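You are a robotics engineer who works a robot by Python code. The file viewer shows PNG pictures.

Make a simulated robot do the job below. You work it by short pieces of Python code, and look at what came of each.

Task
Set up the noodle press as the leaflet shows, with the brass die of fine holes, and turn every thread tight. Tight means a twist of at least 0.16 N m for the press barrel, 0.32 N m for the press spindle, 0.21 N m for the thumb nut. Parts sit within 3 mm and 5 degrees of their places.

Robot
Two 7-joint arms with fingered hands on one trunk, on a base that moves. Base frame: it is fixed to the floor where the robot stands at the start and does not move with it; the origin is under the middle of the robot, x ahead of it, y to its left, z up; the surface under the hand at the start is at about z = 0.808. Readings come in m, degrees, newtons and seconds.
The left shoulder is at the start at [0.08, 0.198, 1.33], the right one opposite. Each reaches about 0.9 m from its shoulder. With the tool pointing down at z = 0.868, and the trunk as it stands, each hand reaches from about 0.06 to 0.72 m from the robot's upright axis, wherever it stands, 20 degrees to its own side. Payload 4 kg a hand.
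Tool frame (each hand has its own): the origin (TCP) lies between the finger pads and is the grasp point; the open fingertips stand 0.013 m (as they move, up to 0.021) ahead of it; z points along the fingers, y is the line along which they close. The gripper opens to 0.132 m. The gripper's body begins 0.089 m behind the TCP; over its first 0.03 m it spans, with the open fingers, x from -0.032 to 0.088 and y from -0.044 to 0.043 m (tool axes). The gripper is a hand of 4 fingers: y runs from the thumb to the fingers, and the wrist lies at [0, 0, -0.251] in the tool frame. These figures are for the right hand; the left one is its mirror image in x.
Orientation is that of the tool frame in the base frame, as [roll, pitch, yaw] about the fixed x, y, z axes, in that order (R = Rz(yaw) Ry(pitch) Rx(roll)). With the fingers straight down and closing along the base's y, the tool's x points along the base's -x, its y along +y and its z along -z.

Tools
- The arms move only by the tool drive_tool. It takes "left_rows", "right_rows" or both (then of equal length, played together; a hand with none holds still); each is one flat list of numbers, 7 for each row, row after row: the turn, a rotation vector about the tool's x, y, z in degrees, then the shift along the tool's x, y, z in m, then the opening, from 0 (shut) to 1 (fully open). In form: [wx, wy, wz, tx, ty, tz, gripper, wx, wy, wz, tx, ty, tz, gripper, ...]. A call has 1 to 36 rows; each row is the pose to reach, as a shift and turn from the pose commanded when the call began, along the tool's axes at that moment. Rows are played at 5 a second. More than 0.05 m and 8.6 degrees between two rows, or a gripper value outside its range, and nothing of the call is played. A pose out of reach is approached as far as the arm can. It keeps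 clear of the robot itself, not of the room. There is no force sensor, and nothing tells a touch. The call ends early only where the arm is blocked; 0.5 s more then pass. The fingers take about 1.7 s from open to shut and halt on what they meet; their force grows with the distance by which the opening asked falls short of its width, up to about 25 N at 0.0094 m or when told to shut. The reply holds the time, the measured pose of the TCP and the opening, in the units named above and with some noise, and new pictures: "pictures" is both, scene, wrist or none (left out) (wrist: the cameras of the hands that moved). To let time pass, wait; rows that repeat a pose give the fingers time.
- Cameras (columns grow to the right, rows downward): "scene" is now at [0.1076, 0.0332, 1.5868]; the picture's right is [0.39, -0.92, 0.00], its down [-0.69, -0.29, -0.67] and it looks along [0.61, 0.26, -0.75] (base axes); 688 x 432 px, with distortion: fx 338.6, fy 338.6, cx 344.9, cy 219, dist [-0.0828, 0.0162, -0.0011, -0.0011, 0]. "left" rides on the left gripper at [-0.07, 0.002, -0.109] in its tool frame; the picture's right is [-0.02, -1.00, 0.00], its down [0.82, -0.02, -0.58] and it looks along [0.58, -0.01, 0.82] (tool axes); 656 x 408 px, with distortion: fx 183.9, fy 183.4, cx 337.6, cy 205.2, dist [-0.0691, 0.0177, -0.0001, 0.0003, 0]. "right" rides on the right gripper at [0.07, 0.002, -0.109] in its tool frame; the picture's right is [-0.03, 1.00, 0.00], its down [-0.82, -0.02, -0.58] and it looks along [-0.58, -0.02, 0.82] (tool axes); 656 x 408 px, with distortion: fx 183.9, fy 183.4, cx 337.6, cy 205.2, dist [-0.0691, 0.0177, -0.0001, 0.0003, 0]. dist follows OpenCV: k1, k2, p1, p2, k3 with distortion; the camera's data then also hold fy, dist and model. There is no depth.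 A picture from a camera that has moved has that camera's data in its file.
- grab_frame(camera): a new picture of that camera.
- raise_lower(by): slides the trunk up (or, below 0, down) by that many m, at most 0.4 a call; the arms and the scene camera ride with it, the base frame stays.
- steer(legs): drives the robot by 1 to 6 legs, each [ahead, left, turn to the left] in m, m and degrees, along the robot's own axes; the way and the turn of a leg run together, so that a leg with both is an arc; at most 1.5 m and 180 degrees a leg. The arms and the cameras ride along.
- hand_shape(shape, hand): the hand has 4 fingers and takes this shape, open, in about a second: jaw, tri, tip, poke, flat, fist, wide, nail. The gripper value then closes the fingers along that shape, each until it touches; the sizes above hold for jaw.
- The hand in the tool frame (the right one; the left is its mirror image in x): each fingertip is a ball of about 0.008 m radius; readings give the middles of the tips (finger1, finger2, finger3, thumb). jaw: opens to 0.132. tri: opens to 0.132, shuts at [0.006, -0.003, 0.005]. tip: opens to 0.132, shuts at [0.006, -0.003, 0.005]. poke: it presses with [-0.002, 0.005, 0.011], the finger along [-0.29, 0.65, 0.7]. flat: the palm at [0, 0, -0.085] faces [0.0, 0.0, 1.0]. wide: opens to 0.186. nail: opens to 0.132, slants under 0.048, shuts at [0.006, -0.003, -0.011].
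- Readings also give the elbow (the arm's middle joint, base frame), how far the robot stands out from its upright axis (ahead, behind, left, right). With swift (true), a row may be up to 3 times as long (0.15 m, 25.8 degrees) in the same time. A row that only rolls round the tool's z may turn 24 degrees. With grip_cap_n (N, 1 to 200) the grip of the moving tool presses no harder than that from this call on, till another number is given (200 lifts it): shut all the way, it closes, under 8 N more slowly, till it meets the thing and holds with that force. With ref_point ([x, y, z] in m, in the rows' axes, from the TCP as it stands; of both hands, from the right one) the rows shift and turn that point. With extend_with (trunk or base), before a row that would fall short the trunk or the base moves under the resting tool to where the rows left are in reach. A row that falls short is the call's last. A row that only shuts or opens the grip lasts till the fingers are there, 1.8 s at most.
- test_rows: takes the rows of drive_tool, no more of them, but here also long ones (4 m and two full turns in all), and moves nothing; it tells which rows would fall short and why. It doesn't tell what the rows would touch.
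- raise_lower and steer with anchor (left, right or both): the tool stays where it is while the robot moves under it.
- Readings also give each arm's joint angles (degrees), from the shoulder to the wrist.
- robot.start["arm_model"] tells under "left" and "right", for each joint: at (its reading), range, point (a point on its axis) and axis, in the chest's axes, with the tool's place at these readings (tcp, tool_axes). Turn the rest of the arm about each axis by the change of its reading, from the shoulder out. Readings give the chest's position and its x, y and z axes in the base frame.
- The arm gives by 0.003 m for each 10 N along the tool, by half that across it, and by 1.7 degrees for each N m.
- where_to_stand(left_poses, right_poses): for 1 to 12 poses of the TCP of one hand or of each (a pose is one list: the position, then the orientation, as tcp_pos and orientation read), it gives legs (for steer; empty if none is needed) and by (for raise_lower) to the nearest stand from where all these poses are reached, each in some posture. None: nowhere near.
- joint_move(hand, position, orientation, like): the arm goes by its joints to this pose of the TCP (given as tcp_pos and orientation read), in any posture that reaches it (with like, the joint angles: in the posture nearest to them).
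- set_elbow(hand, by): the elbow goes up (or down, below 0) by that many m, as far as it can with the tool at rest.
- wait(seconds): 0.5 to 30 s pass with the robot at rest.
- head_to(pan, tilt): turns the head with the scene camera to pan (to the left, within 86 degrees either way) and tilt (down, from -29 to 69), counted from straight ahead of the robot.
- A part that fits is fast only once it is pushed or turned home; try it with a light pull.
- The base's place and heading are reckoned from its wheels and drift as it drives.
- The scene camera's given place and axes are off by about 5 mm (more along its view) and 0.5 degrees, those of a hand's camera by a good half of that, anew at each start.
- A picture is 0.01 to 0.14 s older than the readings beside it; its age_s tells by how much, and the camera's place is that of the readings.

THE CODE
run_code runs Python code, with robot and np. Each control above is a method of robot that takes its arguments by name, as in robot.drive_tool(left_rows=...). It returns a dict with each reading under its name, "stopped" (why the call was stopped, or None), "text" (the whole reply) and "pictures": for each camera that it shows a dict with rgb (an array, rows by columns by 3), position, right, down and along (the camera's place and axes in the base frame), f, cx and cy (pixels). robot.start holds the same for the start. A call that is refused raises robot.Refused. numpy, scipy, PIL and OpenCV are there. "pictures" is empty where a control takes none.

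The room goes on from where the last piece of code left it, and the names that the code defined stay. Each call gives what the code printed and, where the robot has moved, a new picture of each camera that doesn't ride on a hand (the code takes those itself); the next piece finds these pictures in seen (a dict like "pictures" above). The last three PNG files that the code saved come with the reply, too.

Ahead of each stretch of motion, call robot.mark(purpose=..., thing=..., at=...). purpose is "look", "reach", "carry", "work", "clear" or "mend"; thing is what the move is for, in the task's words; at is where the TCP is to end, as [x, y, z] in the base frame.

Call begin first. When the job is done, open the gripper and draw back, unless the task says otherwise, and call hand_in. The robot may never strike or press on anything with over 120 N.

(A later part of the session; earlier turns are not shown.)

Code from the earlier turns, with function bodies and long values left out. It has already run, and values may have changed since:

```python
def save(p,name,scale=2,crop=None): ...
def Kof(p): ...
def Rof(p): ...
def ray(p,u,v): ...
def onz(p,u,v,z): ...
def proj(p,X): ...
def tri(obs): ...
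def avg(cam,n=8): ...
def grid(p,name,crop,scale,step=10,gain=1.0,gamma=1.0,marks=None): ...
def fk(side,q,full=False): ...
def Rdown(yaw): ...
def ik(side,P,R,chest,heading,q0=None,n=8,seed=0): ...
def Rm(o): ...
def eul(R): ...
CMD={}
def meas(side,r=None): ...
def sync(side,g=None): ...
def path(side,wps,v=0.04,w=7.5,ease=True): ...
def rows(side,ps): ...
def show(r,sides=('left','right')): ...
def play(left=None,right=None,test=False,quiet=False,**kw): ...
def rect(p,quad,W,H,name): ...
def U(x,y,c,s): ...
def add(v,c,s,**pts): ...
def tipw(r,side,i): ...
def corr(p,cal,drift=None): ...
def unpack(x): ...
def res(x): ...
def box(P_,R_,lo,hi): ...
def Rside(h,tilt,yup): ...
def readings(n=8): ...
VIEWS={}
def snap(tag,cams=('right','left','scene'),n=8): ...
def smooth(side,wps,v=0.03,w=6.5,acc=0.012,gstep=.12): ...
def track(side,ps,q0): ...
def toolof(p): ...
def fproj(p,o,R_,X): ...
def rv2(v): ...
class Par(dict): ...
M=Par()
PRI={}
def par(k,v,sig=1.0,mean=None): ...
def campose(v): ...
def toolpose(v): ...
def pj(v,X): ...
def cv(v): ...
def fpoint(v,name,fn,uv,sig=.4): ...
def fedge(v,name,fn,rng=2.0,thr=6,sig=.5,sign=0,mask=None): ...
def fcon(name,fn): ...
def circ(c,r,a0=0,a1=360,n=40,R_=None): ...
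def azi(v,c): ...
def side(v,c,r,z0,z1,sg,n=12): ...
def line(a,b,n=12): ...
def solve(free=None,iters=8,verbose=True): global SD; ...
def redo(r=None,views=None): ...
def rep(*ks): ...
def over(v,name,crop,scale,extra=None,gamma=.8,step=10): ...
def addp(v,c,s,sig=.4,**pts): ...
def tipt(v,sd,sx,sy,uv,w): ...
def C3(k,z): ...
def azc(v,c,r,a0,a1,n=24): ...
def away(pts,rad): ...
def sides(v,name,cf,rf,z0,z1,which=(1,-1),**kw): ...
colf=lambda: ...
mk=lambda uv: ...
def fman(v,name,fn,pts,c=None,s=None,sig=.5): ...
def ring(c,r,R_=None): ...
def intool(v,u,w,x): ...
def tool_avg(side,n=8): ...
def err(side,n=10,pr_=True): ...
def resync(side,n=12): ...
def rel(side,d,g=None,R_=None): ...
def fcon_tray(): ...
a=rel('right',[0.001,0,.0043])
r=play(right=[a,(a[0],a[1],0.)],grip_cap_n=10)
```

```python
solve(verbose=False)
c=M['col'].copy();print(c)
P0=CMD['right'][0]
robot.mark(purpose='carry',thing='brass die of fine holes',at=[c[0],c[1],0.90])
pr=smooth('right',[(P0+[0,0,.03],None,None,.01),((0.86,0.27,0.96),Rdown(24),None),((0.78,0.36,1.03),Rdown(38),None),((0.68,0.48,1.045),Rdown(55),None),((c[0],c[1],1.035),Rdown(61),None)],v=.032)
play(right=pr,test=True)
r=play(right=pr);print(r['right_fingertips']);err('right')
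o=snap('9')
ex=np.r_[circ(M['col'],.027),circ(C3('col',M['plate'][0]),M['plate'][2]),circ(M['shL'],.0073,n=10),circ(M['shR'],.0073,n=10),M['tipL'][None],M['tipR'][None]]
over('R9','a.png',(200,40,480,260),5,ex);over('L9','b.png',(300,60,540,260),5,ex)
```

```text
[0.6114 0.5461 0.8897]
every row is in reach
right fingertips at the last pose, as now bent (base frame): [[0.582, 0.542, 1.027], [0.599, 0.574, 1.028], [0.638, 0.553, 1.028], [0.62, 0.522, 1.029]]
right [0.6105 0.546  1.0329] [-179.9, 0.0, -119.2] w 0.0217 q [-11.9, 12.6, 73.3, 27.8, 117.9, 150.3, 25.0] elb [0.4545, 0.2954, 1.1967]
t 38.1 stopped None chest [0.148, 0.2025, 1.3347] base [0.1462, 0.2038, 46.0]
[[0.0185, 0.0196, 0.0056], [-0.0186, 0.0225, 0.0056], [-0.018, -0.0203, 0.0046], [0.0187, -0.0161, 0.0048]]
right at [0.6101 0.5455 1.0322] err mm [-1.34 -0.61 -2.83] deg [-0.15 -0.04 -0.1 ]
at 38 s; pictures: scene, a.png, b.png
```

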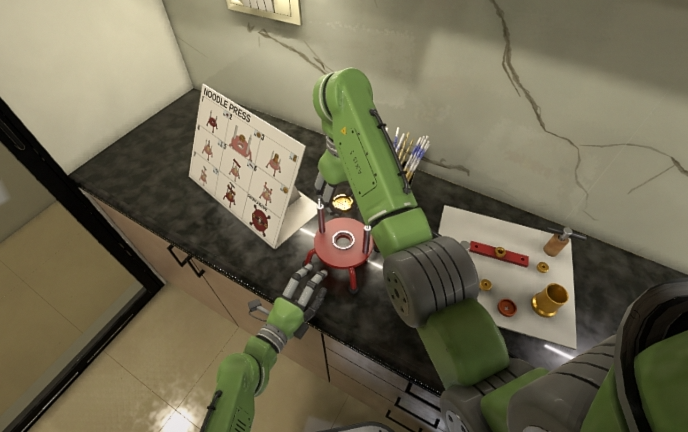

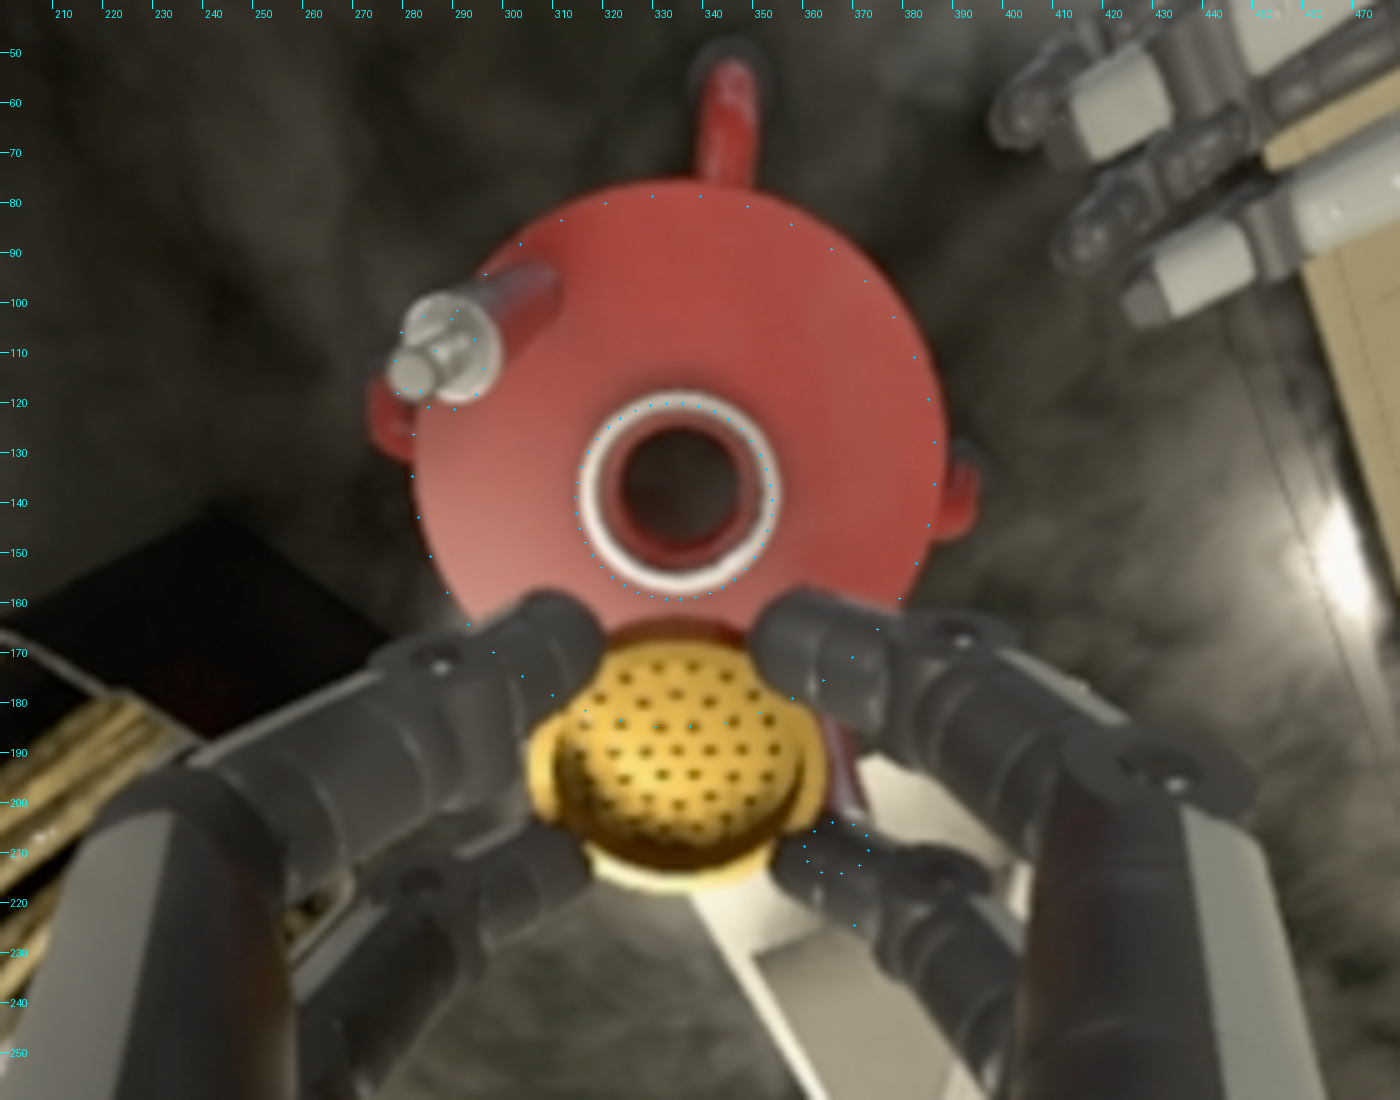

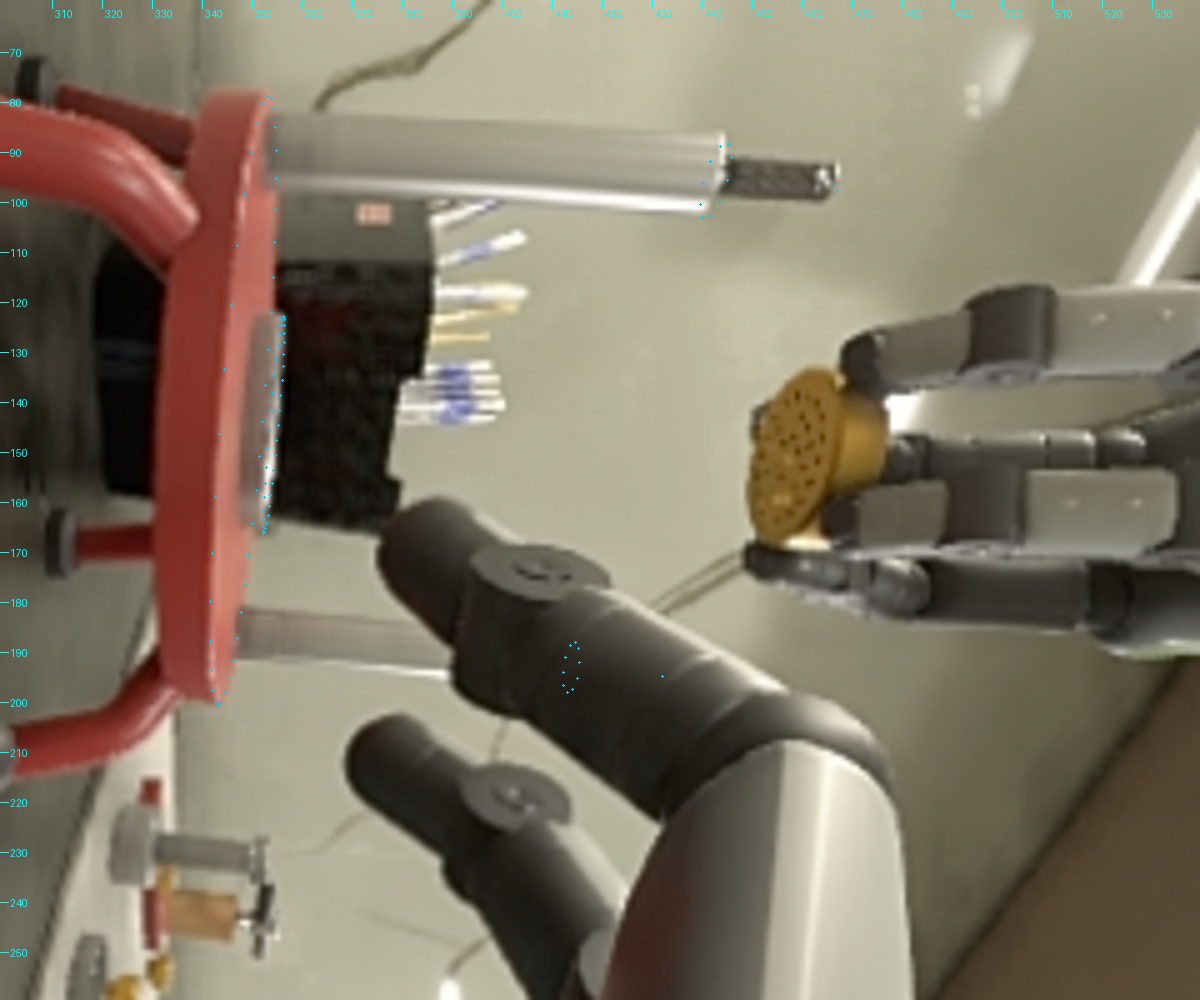

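```python
grid(VIEWS['R9'],'a.png',(280,110,390,230),10,gamma=.8);grid(VIEWS['L9'],'b.png',(435,115,505,190),14,gamma=.8);grid(VIEWS['S9'],'c.png',(310,170,380,260),12,gamma=.9)
```

```text
at 38 s; pictures: a.png, b.png, c.png
```

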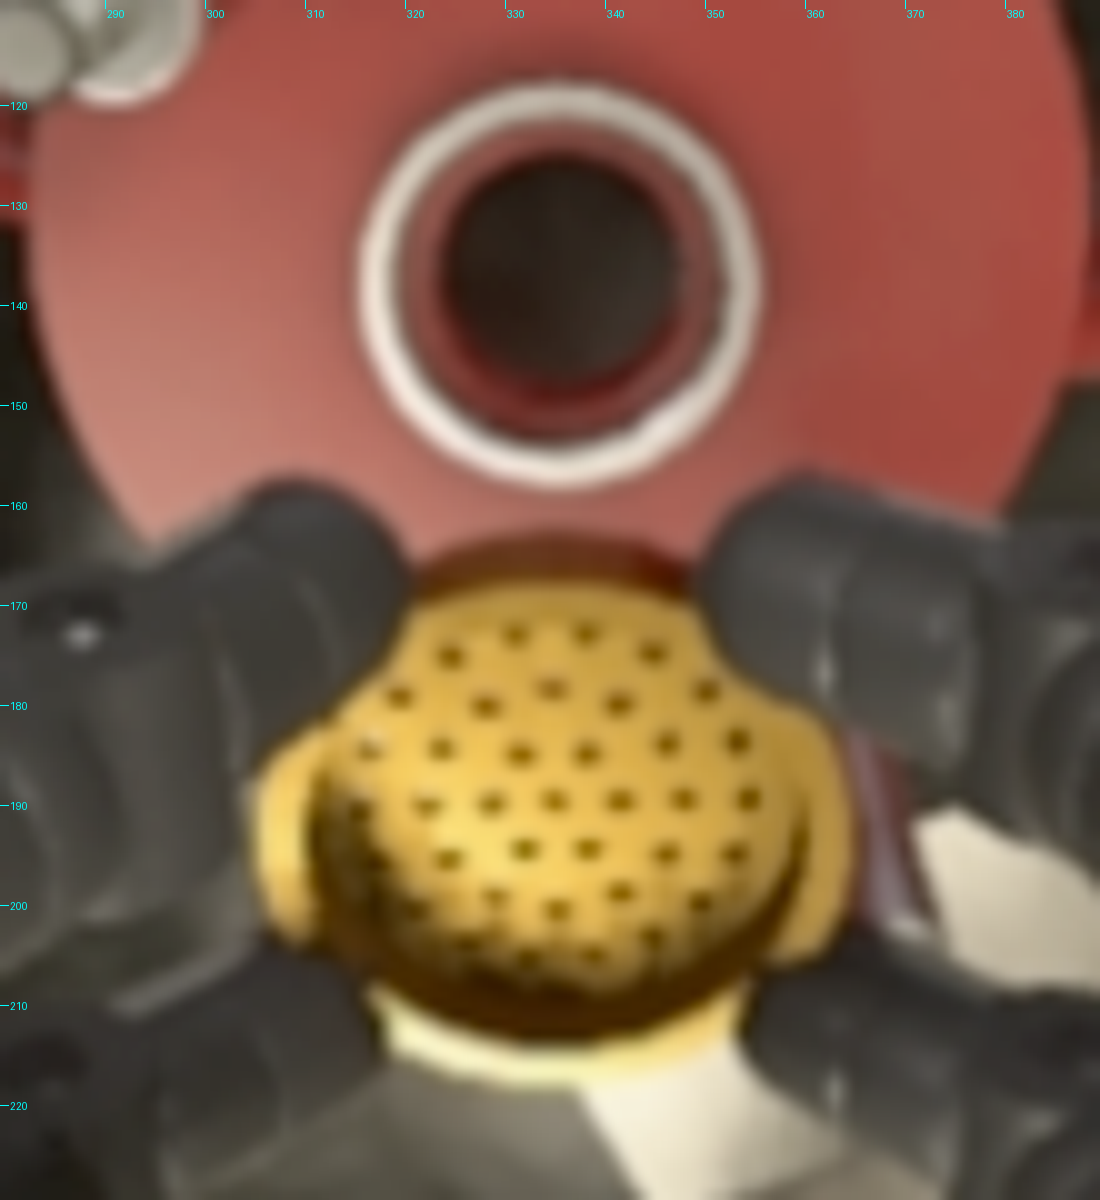

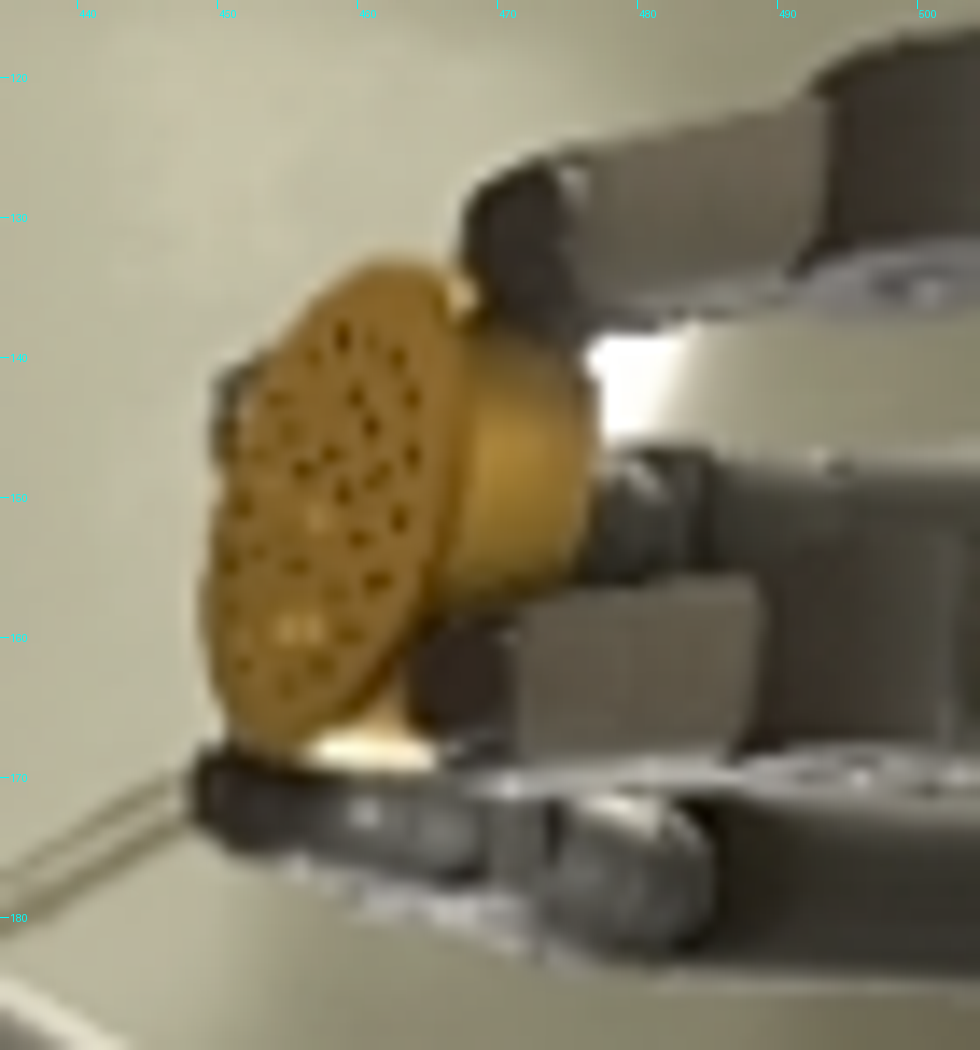

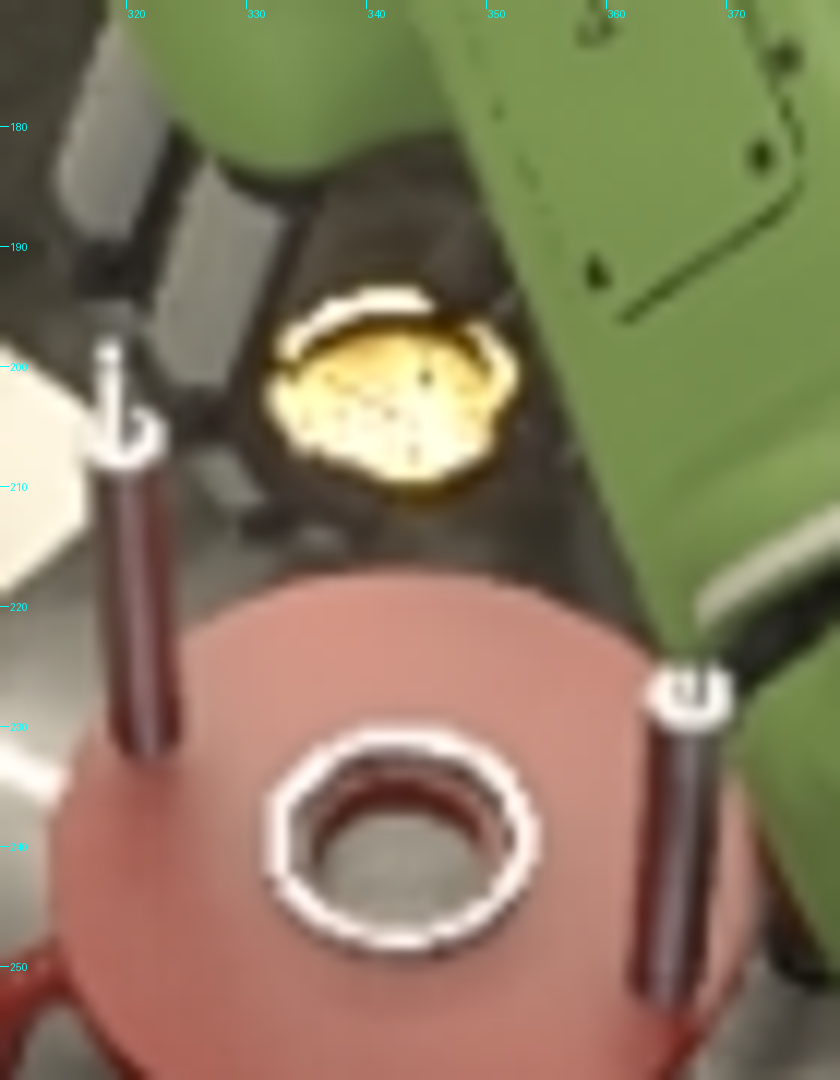

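```python
par('hd',[0,.002,.003],.01);par('hdie',.01,.003)
def held(tv,k,dz=0.):
    P_,R_=toolpose(tv);return P_+R_@(M[k]+np.array([0,0,dz])),R_
def hring(tv,k,r,dz=0.):
    c,R_=held(tv,k,dz);return ring(c,r,R_)
fman('R9','hdT',lambda:hring('R9','hd',M['rdie'][0]),[(254,830),(262,775),(275,915),(400,1052),(470,1077),(550,1087),(640,1075),(720,1040),(853,840),(840,760),(835,920),(555,583),(470,590),(640,590)],(280,110),10)
fman('R9','hdB',lambda:hring('R9','hd',M['rdie'][0],M['hdie'][0]),[(555,530),(470,541),(640,541)],(280,110),10)
fman('L9','hdB',lambda:hring('R9','hd',M['rdie'][0],M['hdie'][0]),[(400,259),(330,305),(225,480),(200,600),(215,700),(275,758),(380,690),(440,560),(470,440),(460,320)],(435,115),14)
fman('L9','hdT',lambda:hring('R9','hd',M['rdie'][0]),[(599,420),(585,520)],(435,115),14,sig=.8)
fman('R9','colO',lambda:ring(M['col'],M['rcol'][0]),[(560,80),(420,135),(358,290),(410,430),(555,492),(700,435),(762,290),(700,135)],(280,110),10)
fman('R9','colI',lambda:ring(M['col'],M['rcol'][1]),[(560,119),(445,165),(394,290),(440,405),(555,452),(675,405),(727,290),(678,165)],(280,110),10)
addp('R9',(200,40),5,.6,tipR=(412,373),shR=(452,347))
M['rcol'][1]=.0225
solve(verbose=False)
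fedge('R9','plateT',lambda:circ(C3('col',M['plate'][0]),M['plate'][2],n=80),3,8,mask=lambda uv:(uv[:,1]<158)&away([(285,110),(295,95),(345,77),(389,140),(282,125)],10)(uv))
def standL(v,rng=2):
    fedge(v,'plateT',lambda:azc(v,C3('col',M['plate'][0]),M['plate'][2],-55,55),rng,4)
    fedge(v,'plateB',lambda:azc(v,C3('col',M['plate'][1]),M['plate'][2],5,45),rng,4)
    sides(v,'plateS',colf,lambda:M['plate'][2],.874,.88,rng=rng)
    sides(v,'postL',lambda:M['shL'],lambda:M['rpost'][0],.89,.972,rng=rng);sides(v,'postR',lambda:M['shR'],lambda:M['rpost'][0],.89,.94,rng=rng)
    sides(v,'studL',lambda:M['shL'],lambda:M['rpost'][1],.986,1.0,rng=rng)
    fedge(v,'colT',lambda:azc(v,M['col'],M['rcol'][0],120,240,14),rng,8)
standL('L9')
fedge('S9','colO',lambda:circ(M['col'],M['rcol'][0]+.0006,n=30),1.2,8)
solve(verbose=False);redo(1.5,('R9','L9','S9'));solve()
rep('calscene','calright','calleft','A','hd','hdie','rdie','col','rcol','plate','shL','shR','tipL','pvR9','pvL9','pvL6')
print(toolpose('R9')[0],held('R9','hd')[0])
over('R9','a.png',(260,60,410,230),7);over('L9','b.png',(320,60,500,210),7)
```

```text
bad: [(('R3', 'steel'), 1.02), (('R6', 'spin'), 1.51), (('L6', 'shL'), 1.13), (('L6', 'tip-11'), 2.93), (('L6', 'tip-1-1'), 3.71), (('L6', 'tip11'), 3.63), (('L6', 'tip1-1'), 3.56), (('R6', 'dieT'), 1.06), (('R5', 'barT'), 0.76), (('R9', 'tipR'), 0.83), (('L9', 'postR1'), 0.78)]
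calscene [-0.0062  0.0011  0.0023  0.0038  0.0032  0.0003] +- [1.72 1.85 1.32 1.62 1.59 1.41]
calright [-0.0031  0.007   0.0004  0.0021  0.0012 -0.0047] +- [1.25 1.36 1.39 0.33 0.32 0.49]
calleft [-0.0037  0.0039  0.0002  0.0007  0.0051 -0.0031] +- [3.5  2.97 2.19 0.65 1.06 0.73]
A [0.612  0.311  0.8165] +- [0.46 0.48 0.41]
hd [-0.0007  0.0011  0.0007] +- [0.44 0.33 0.62]
hdie [0.0096] +- [0.47]
rdie [0.0218] +- [0.08]
col [0.6091 0.5446 0.891 ] +- [0.53 0.49 0.56]
rcol [0.0273 0.0227] +- [0.18 0.25]
plate [0.8837 0.872  0.0732] +- [0.46 0.47 0.18]
shL [0.6023 0.6065 0.9816] +- [0.67 0.55 0.81]
shR [0.6158 0.4833 0.9816] +- [0.53 0.46 0.82]
tipL [0.6023 0.6065 1.0082] +- [0.69 0.58 0.87]
pvR9 [-0.0003 -0.     -0.0001 -0.0003  0.      0.0003] +- [0.94 0.95 0.99 0.36 0.37 0.37]
pvL9 [-0.0005 -0.0002  0.0009  0.0002  0.0004 -0.0002] +- [0.92 0.91 0.91 0.3  0.33 0.32]
pvL6 [ 0.0004  0.0004 -0.0009 -0.0001 -0.0002  0.0001] +- [0.92 0.91 0.91 0.3  0.33 0.32]
[0.6104 0.5456 1.032 ] [0.6098 0.5467 1.0313]
at 38 s; pictures: a.png, b.png
```

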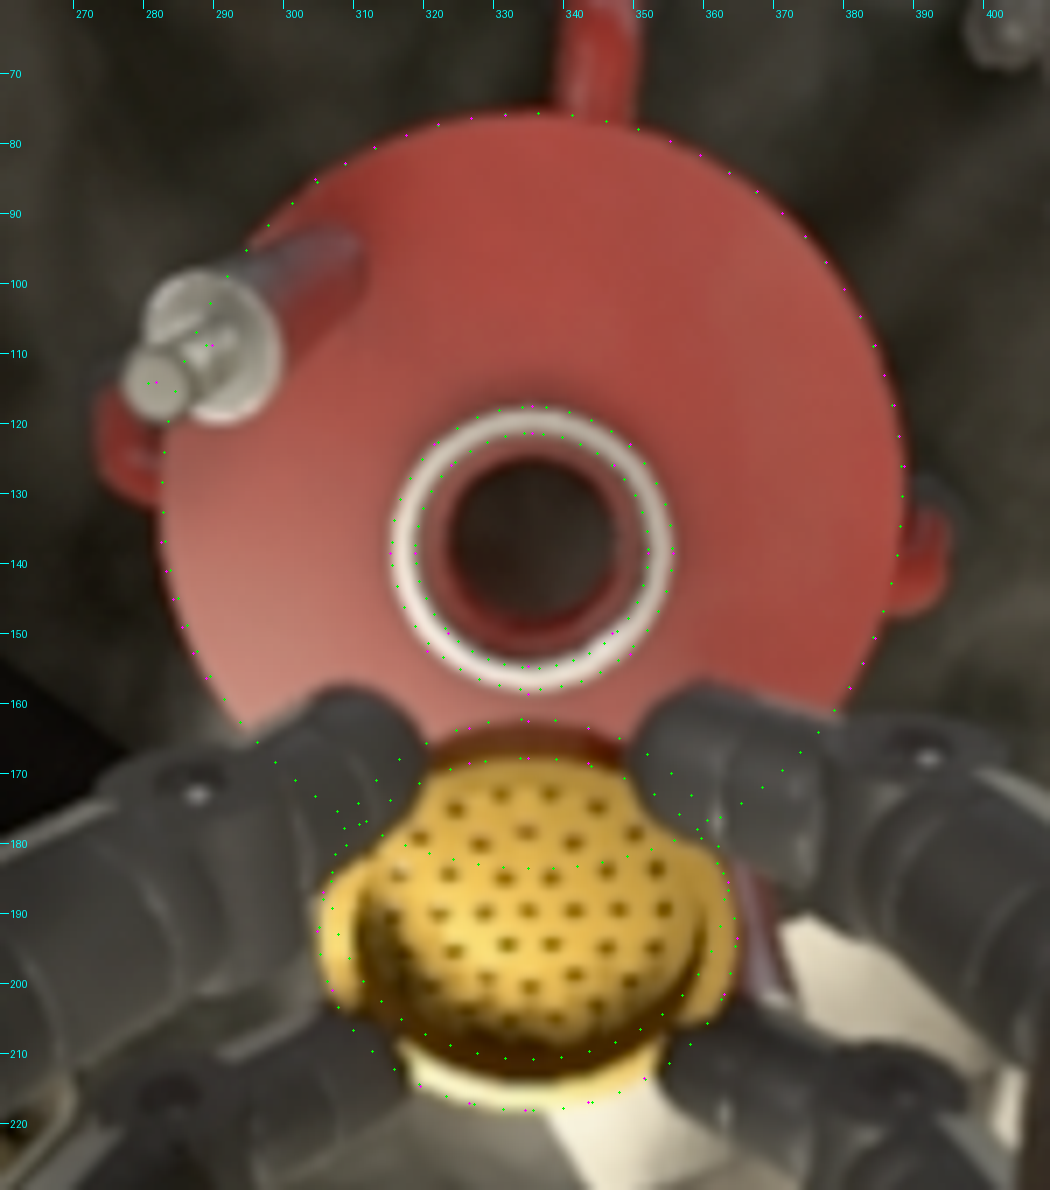

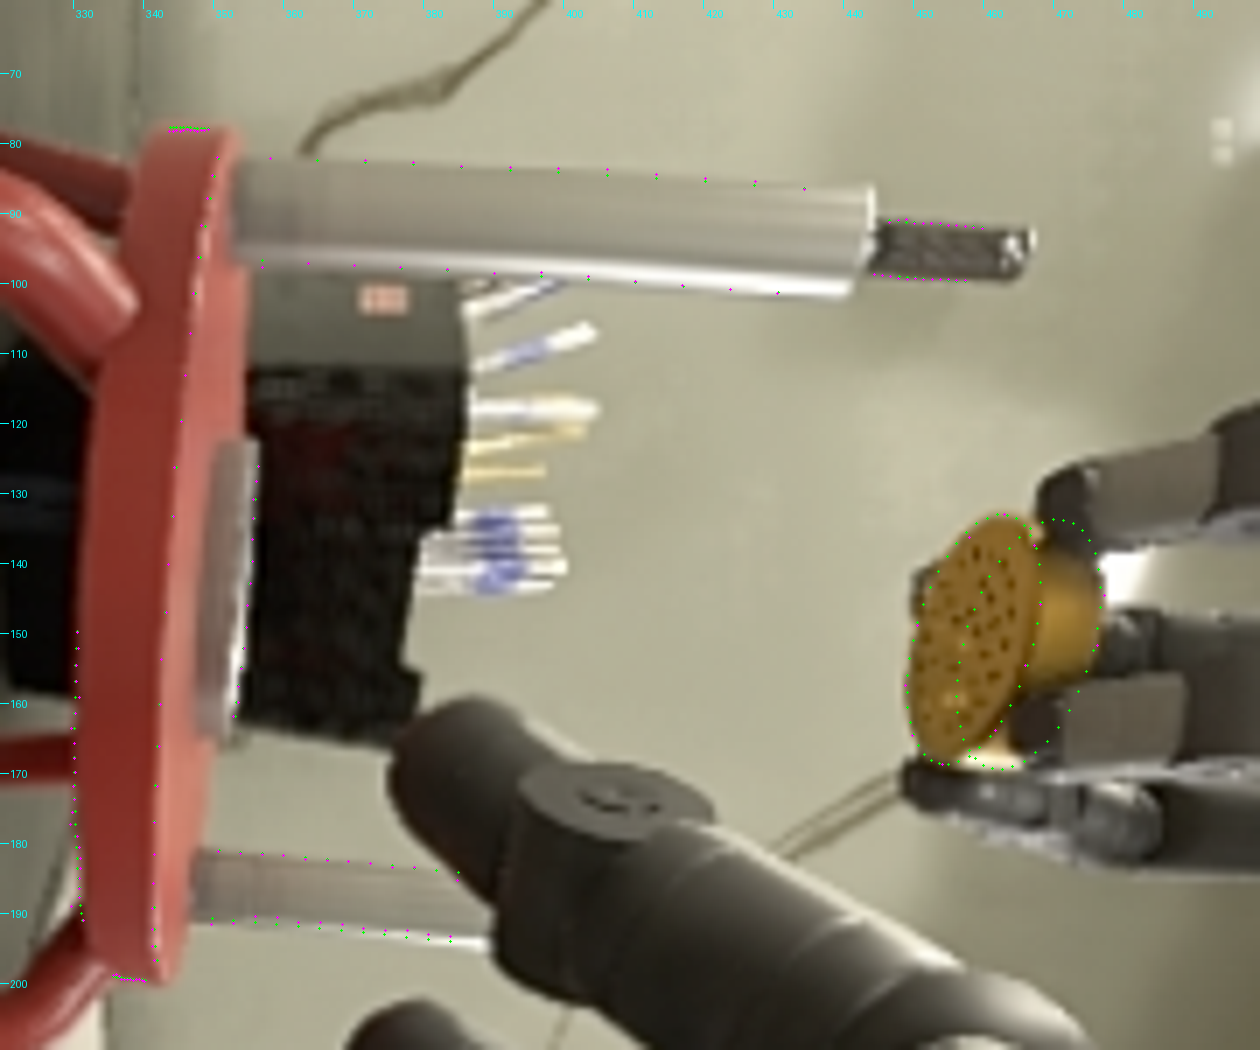

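```python
d=M['col']-held('R9','hd')[0];d[2]=0.911-toolpose('R9')[0][2];print(d)
P0=CMD['right'][0]
pr=smooth('right',[(P0+[d[0],d[1],-.02],None,None),(P0+d+[0,0,.012],None,None),(P0+d,None,None,.008)],v=.022)
r=play(right=pr);print(r['right_fingertips']);err('right')
o=snap('10')
def exdie(v): return np.r_[circ(M['col'],M['rcol'][0]),hring(v,'hd',M['rdie'][0])[::4],hring(v,'hd',M['rdie'][0],M['hdie'][0])[::4]]
over('R10','a.png',(280,120,390,230),10,exdie('R10'));over('L10','b.png',(330,105,410,185),13,exdie('R10'));over('S10','c.png',(310,190,380,270),12,exdie('R10'))
```

```text
[-0.0008 -0.0021 -0.121 ]
right [0.611  0.5429 0.9125] [-179.9, 0.0, -119.0] w 0.0218 q [-11.7, 9.2, 54.3, 40.5, 132.3, 130.9, 39.3] elb [0.4477, 0.2838, 1.127]
t 40.2 stopped None chest [0.1479, 0.2025, 1.3347] base [0.1462, 0.2038, 46.0]
[[0.0185, 0.0196, 0.0056], [-0.0186, 0.0225, 0.0056], [-0.018, -0.0203, 0.0046], [0.0187, -0.0161, 0.0048]]
right at [0.6108 0.5425 0.9126] err mm [ 0.18 -1.53 -1.46] deg [-0.03  0.02 -0.05]
at 40 s; pictures: scene, a.png, b.png, c.png
```

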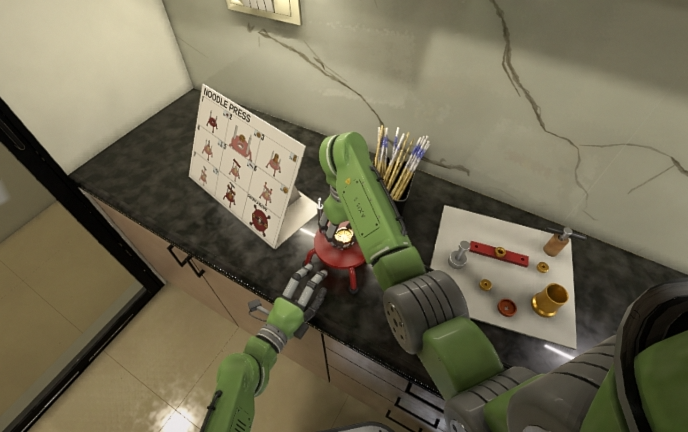

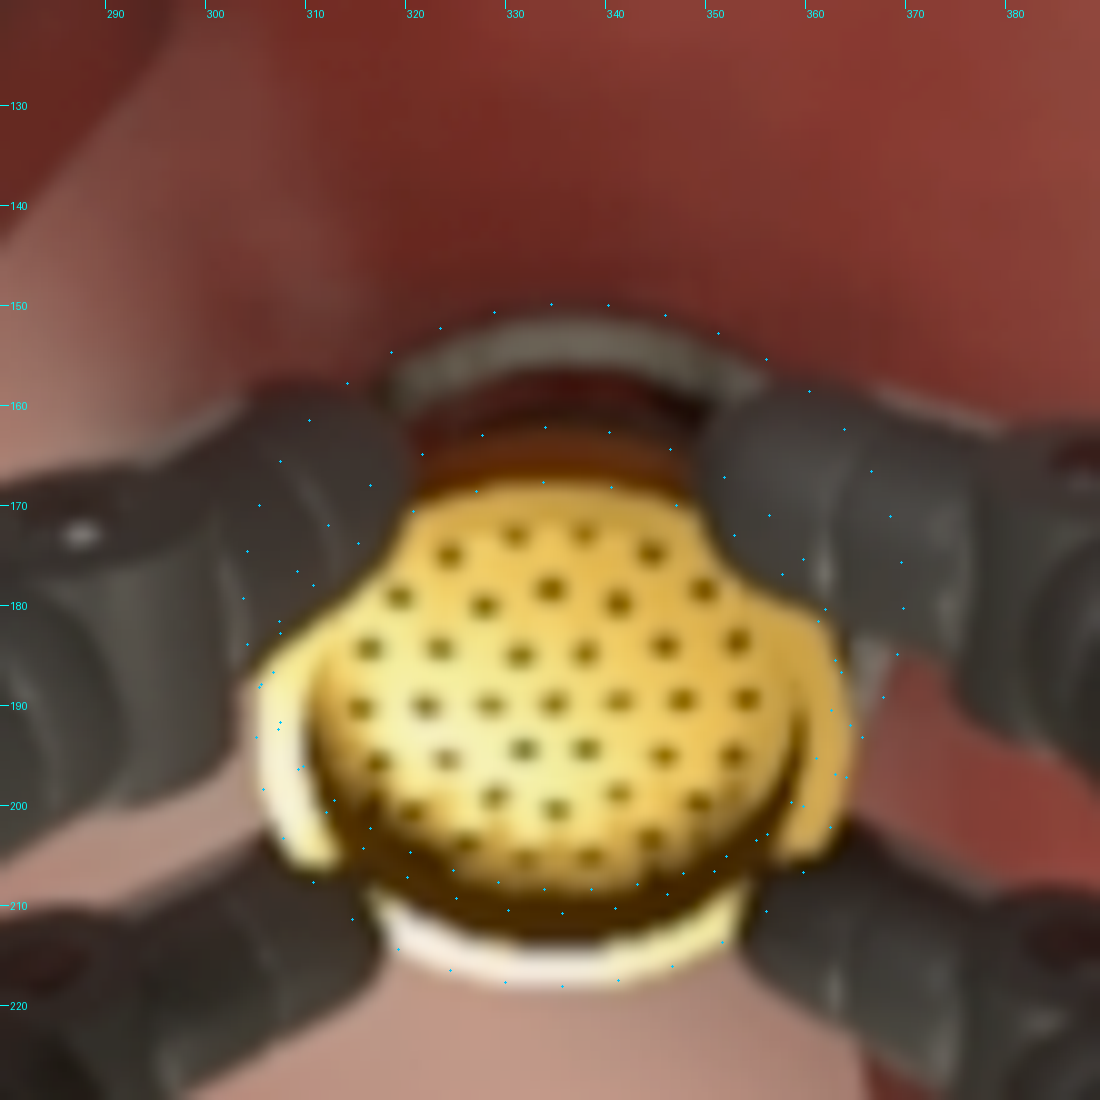

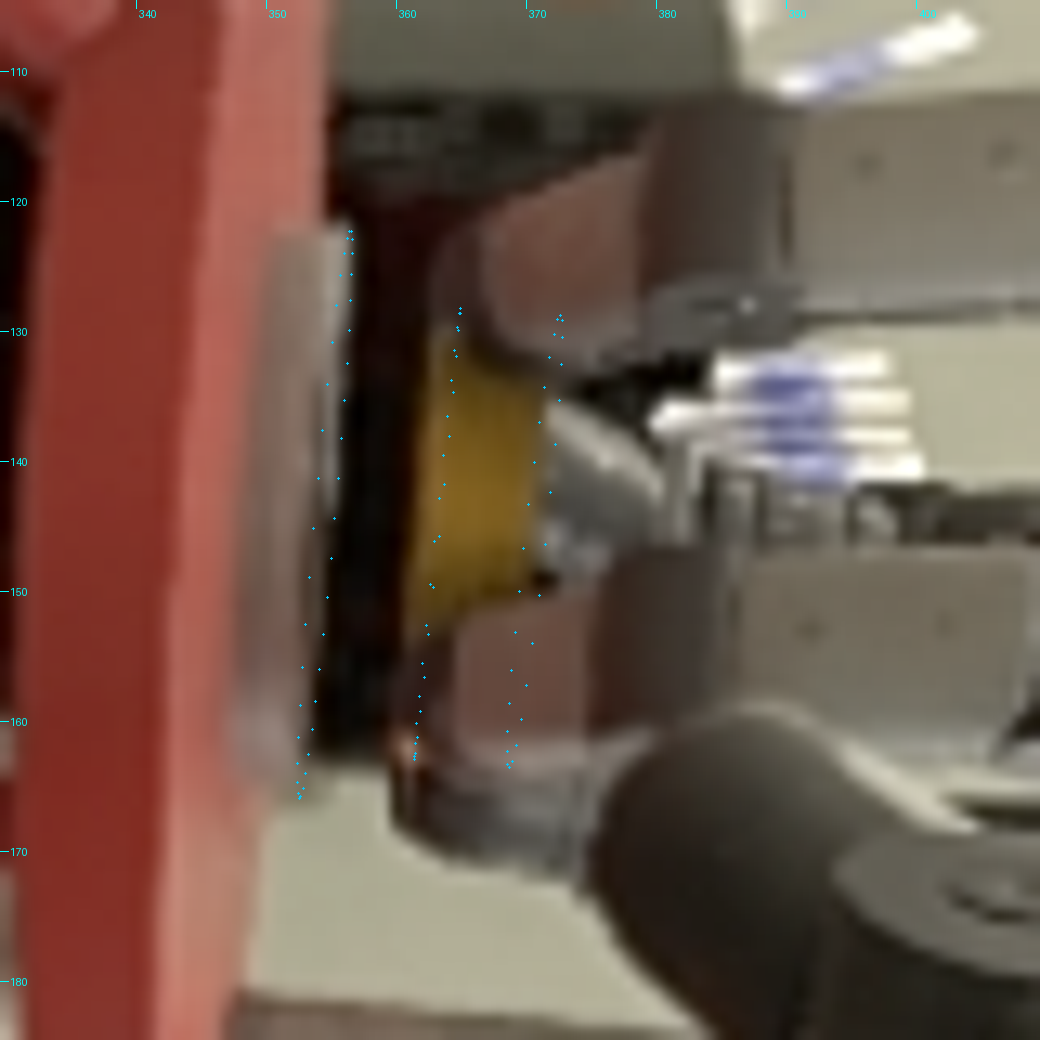

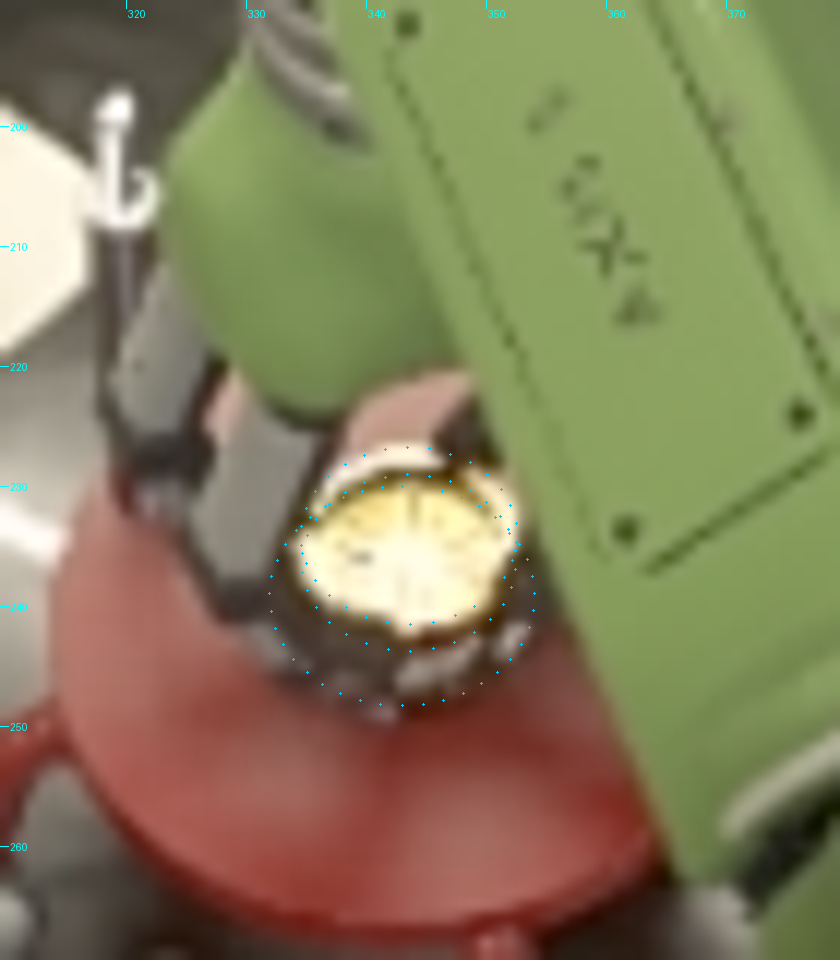

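```python
for k in ('pvR10','pvL10','pvR9'): PRI[k]=(np.zeros(6),np.array([.001]*3+[.0008]*3))
fman('R10','colO',lambda:ring(M['col'],M['rcol'][0]),[(400,365),(470,330),(565,315),(660,330),(740,366),(893,660),(868,735)],(280,120),10)
fman('R10','colI',lambda:ring(M['col'],M['rcol'][1]),[(430,405),(490,377),(565,367),(640,378),(705,405)],(280,120),10)
fman('L10','hdB',lambda:hring('R10','hd',M['rdie'][0],M['hdie'][0]),[(431,350),(420,470),(407,600)],(330,105),13)
fman('L10','hdT',lambda:hring('R10','hd',M['rdie'][0]),[(543,410),(535,520),(527,580)],(330,105),13,sig=.8)
fedge('R10','plateT',lambda:circ(C3('col',M['plate'][0]),M['plate'][2],n=90),3,8,mask=lambda uv:(uv[:,1]<150))
v='L10'
fedge(v,'plateT',lambda:azc(v,C3('col',M['plate'][0]),M['plate'][2],-55,55),2,4) if False else None
def standL(v,rng=2,which=('plateT','plateB','plateS','postL','studL','colT')):
    if 'plateT' in which: fedge(v,'plateT',lambda:azc(v,C3('col',M['plate'][0]),M['plate'][2],-55,55),rng,4)
    if 'plateB' in which: fedge(v,'plateB',lambda:azc(v,C3('col',M['plate'][1]),M['plate'][2],5,45),rng,4)
    if 'plateS' in which: sides(v,'plateS',colf,lambda:M['plate'][2],.875,.881,rng=rng)
    if 'postL' in which: sides(v,'postL',lambda:M['shL'],lambda:M['rpost'][0],.89,.972,rng=rng)
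    if 'studL' in which: sides(v,'studL',lambda:M['shL'],lambda:M['rpost'][1],.986,1.0,rng=rng)
    if 'colT' in which: fedge(v,'colT',lambda:azc(v,M['col'],M['rcol'][0],120,240,14),rng,8)
standL('L10')
solve(verbose=False);redo(1.5,('R10','L10'));solve()
rep('hd','hdie','col','rcol','pvR10','pvL10','calright','calleft')
print(toolpose('R10')[0],held('R10','hd',M['hdie'][0])[0]-M['col'])
over('R10','a.png',(150,20,480,240),4);over('L10','b.png',(320,60,500,210),7)
```

```text
bad: [(('R3', 'steel'), 1.03), (('R6', 'spin'), 1.53), (('L6', 'shL'), 0.98), (('L6', 'bar'), 0.81), (('L6', 'tip-11'), 2.08), (('L6', 'tip-1-1'), 2.8), (('L6', 'tip11'), 2.84), (('L6', 'tip1-1'), 2.72), (('R6', 'dieT'), 1.05), (('R5', 'barT'), 0.77), (('L9', 'postR1'), 0.8)]
hd [-0.001   0.0012  0.0012] +- [0.43 0.33 0.56]
hdie [0.0101] +- [0.39]
col [0.6096 0.5449 0.8906] +- [0.56 0.52 0.52]
rcol [0.0272 0.023 ] +- [0.14 0.18]
pvR10 [ 0.0002 -0.0001 -0.     -0.0002 -0.0007  0.0006] +- [0.99 0.98 1.   0.48 0.46 0.5 ]
pvL10 [-0.0002  0.0003  0.0002  0.0003  0.0003  0.0004] +- [0.96 0.92 0.89 0.34 0.4  0.43]
calright [-0.0031  0.0067  0.001   0.0022  0.0012 -0.0047] +- [1.26 1.35 1.45 0.33 0.32 0.49]
calleft [-0.0063  0.0036 -0.0005  0.0007  0.0038 -0.0026] +- [3.46 2.76 1.97 0.6  1.03 0.75]
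[0.6109 0.5421 0.9117] [ 0.0007 -0.0013  0.0097]
at 40 s; pictures: a.png, b.png
```

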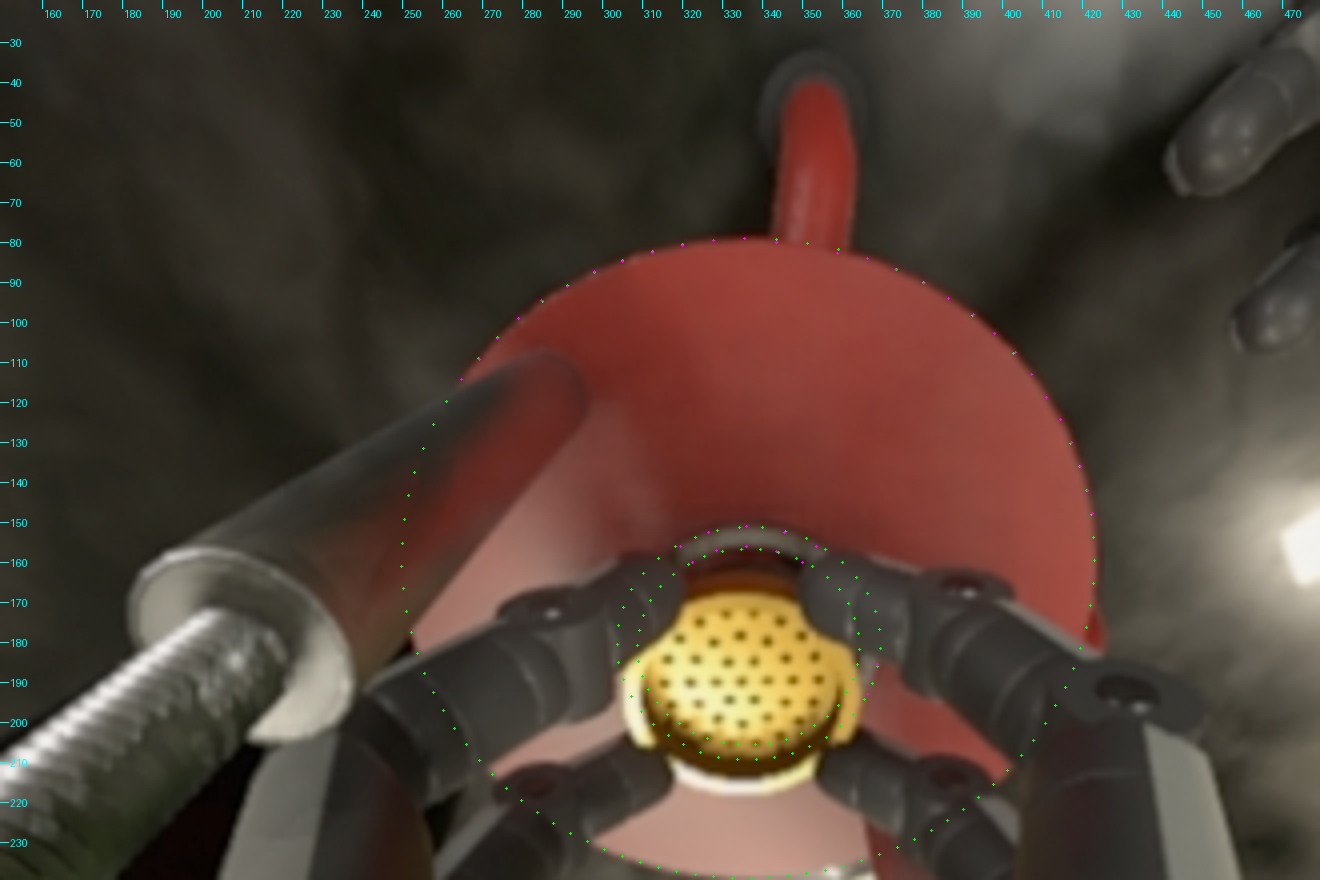

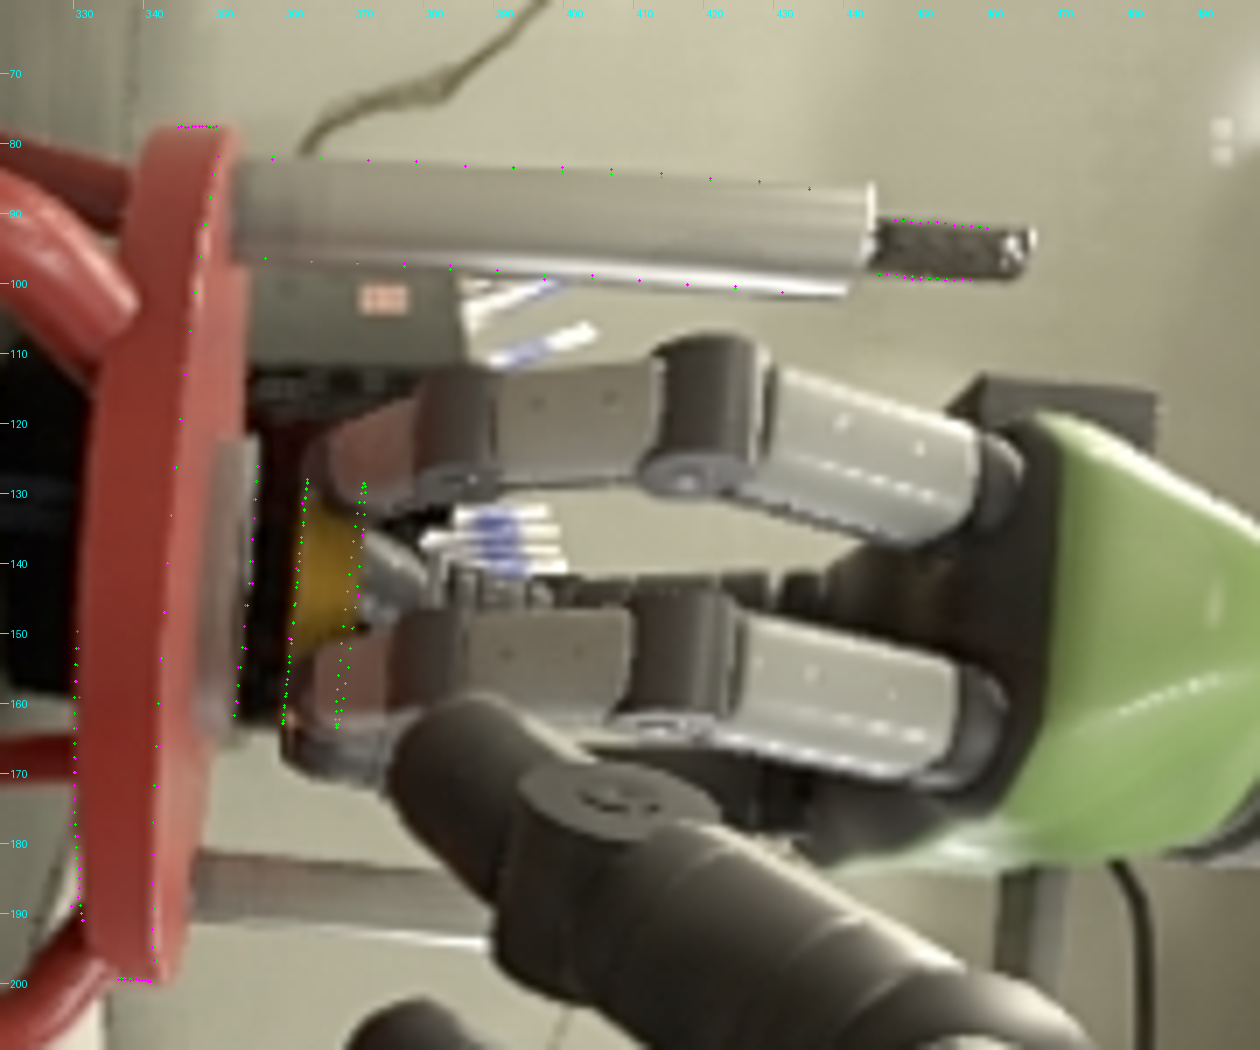

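```python
P0=CMD['right'][0]
pr=[rel('right',[-.0007,.0013,-.003]),rel('right',[-.0007,.0013,-.007]),rel('right',[-.0007,.0013,-.0092])]
r=play(right=pr);print(r['right_fingertips']);err('right')
o=snap('11',('right','left'))
PRI_=np.array([.001]*3+[.0008]*3)
for v in ('R11','L11'): campose(v);PRI['pv'+v]=(np.zeros(6),PRI_)
fedge('R11','plateT',lambda:circ(C3('col',M['plate'][0]),M['plate'][2],n=90),3,8,mask=lambda uv:(uv[:,1]<150)&(uv[:,0]>262))
standL('L11')
solve(free=['pvR11','pvL11'])
print(toolpose('R11')[0],held('R11','hd',M['hdie'][0])[0]-M['col'])
over('R11','a.png',(280,120,390,230),10,np.r_[exdie('R11'),circ(M['col'],M['rcol'][1])]);over('L11','b.png',(330,105,410,185),13,exdie('R11'))
```

```text
right [0.6103 0.5453 0.9031] [-179.9, 0.0, -119.0] w 0.0222 q [-11.9, 9.8, 52.4, 40.8, 133.5, 129.1, 40.6] elb [0.45, 0.2854, 1.1202]
t 41.3 stopped None chest [0.1479, 0.2025, 1.3347] base [0.1462, 0.2038, 46.0]
[[0.0185, 0.0196, 0.0056], [-0.0186, 0.0225, 0.0056], [-0.018, -0.0203, 0.0046], [0.0187, -0.0161, 0.0048]]
right at [0.6104 0.5437 0.9039] err mm [ 0.49 -1.61 -0.88] deg [-0.04  0.04  0.01]
bad: [(('L11', 'colT'), 1.1)]
[0.6108 0.5436 0.9033] [0.0007 0.0001 0.0014]
at 41 s; pictures: scene, a.png, b.png
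```

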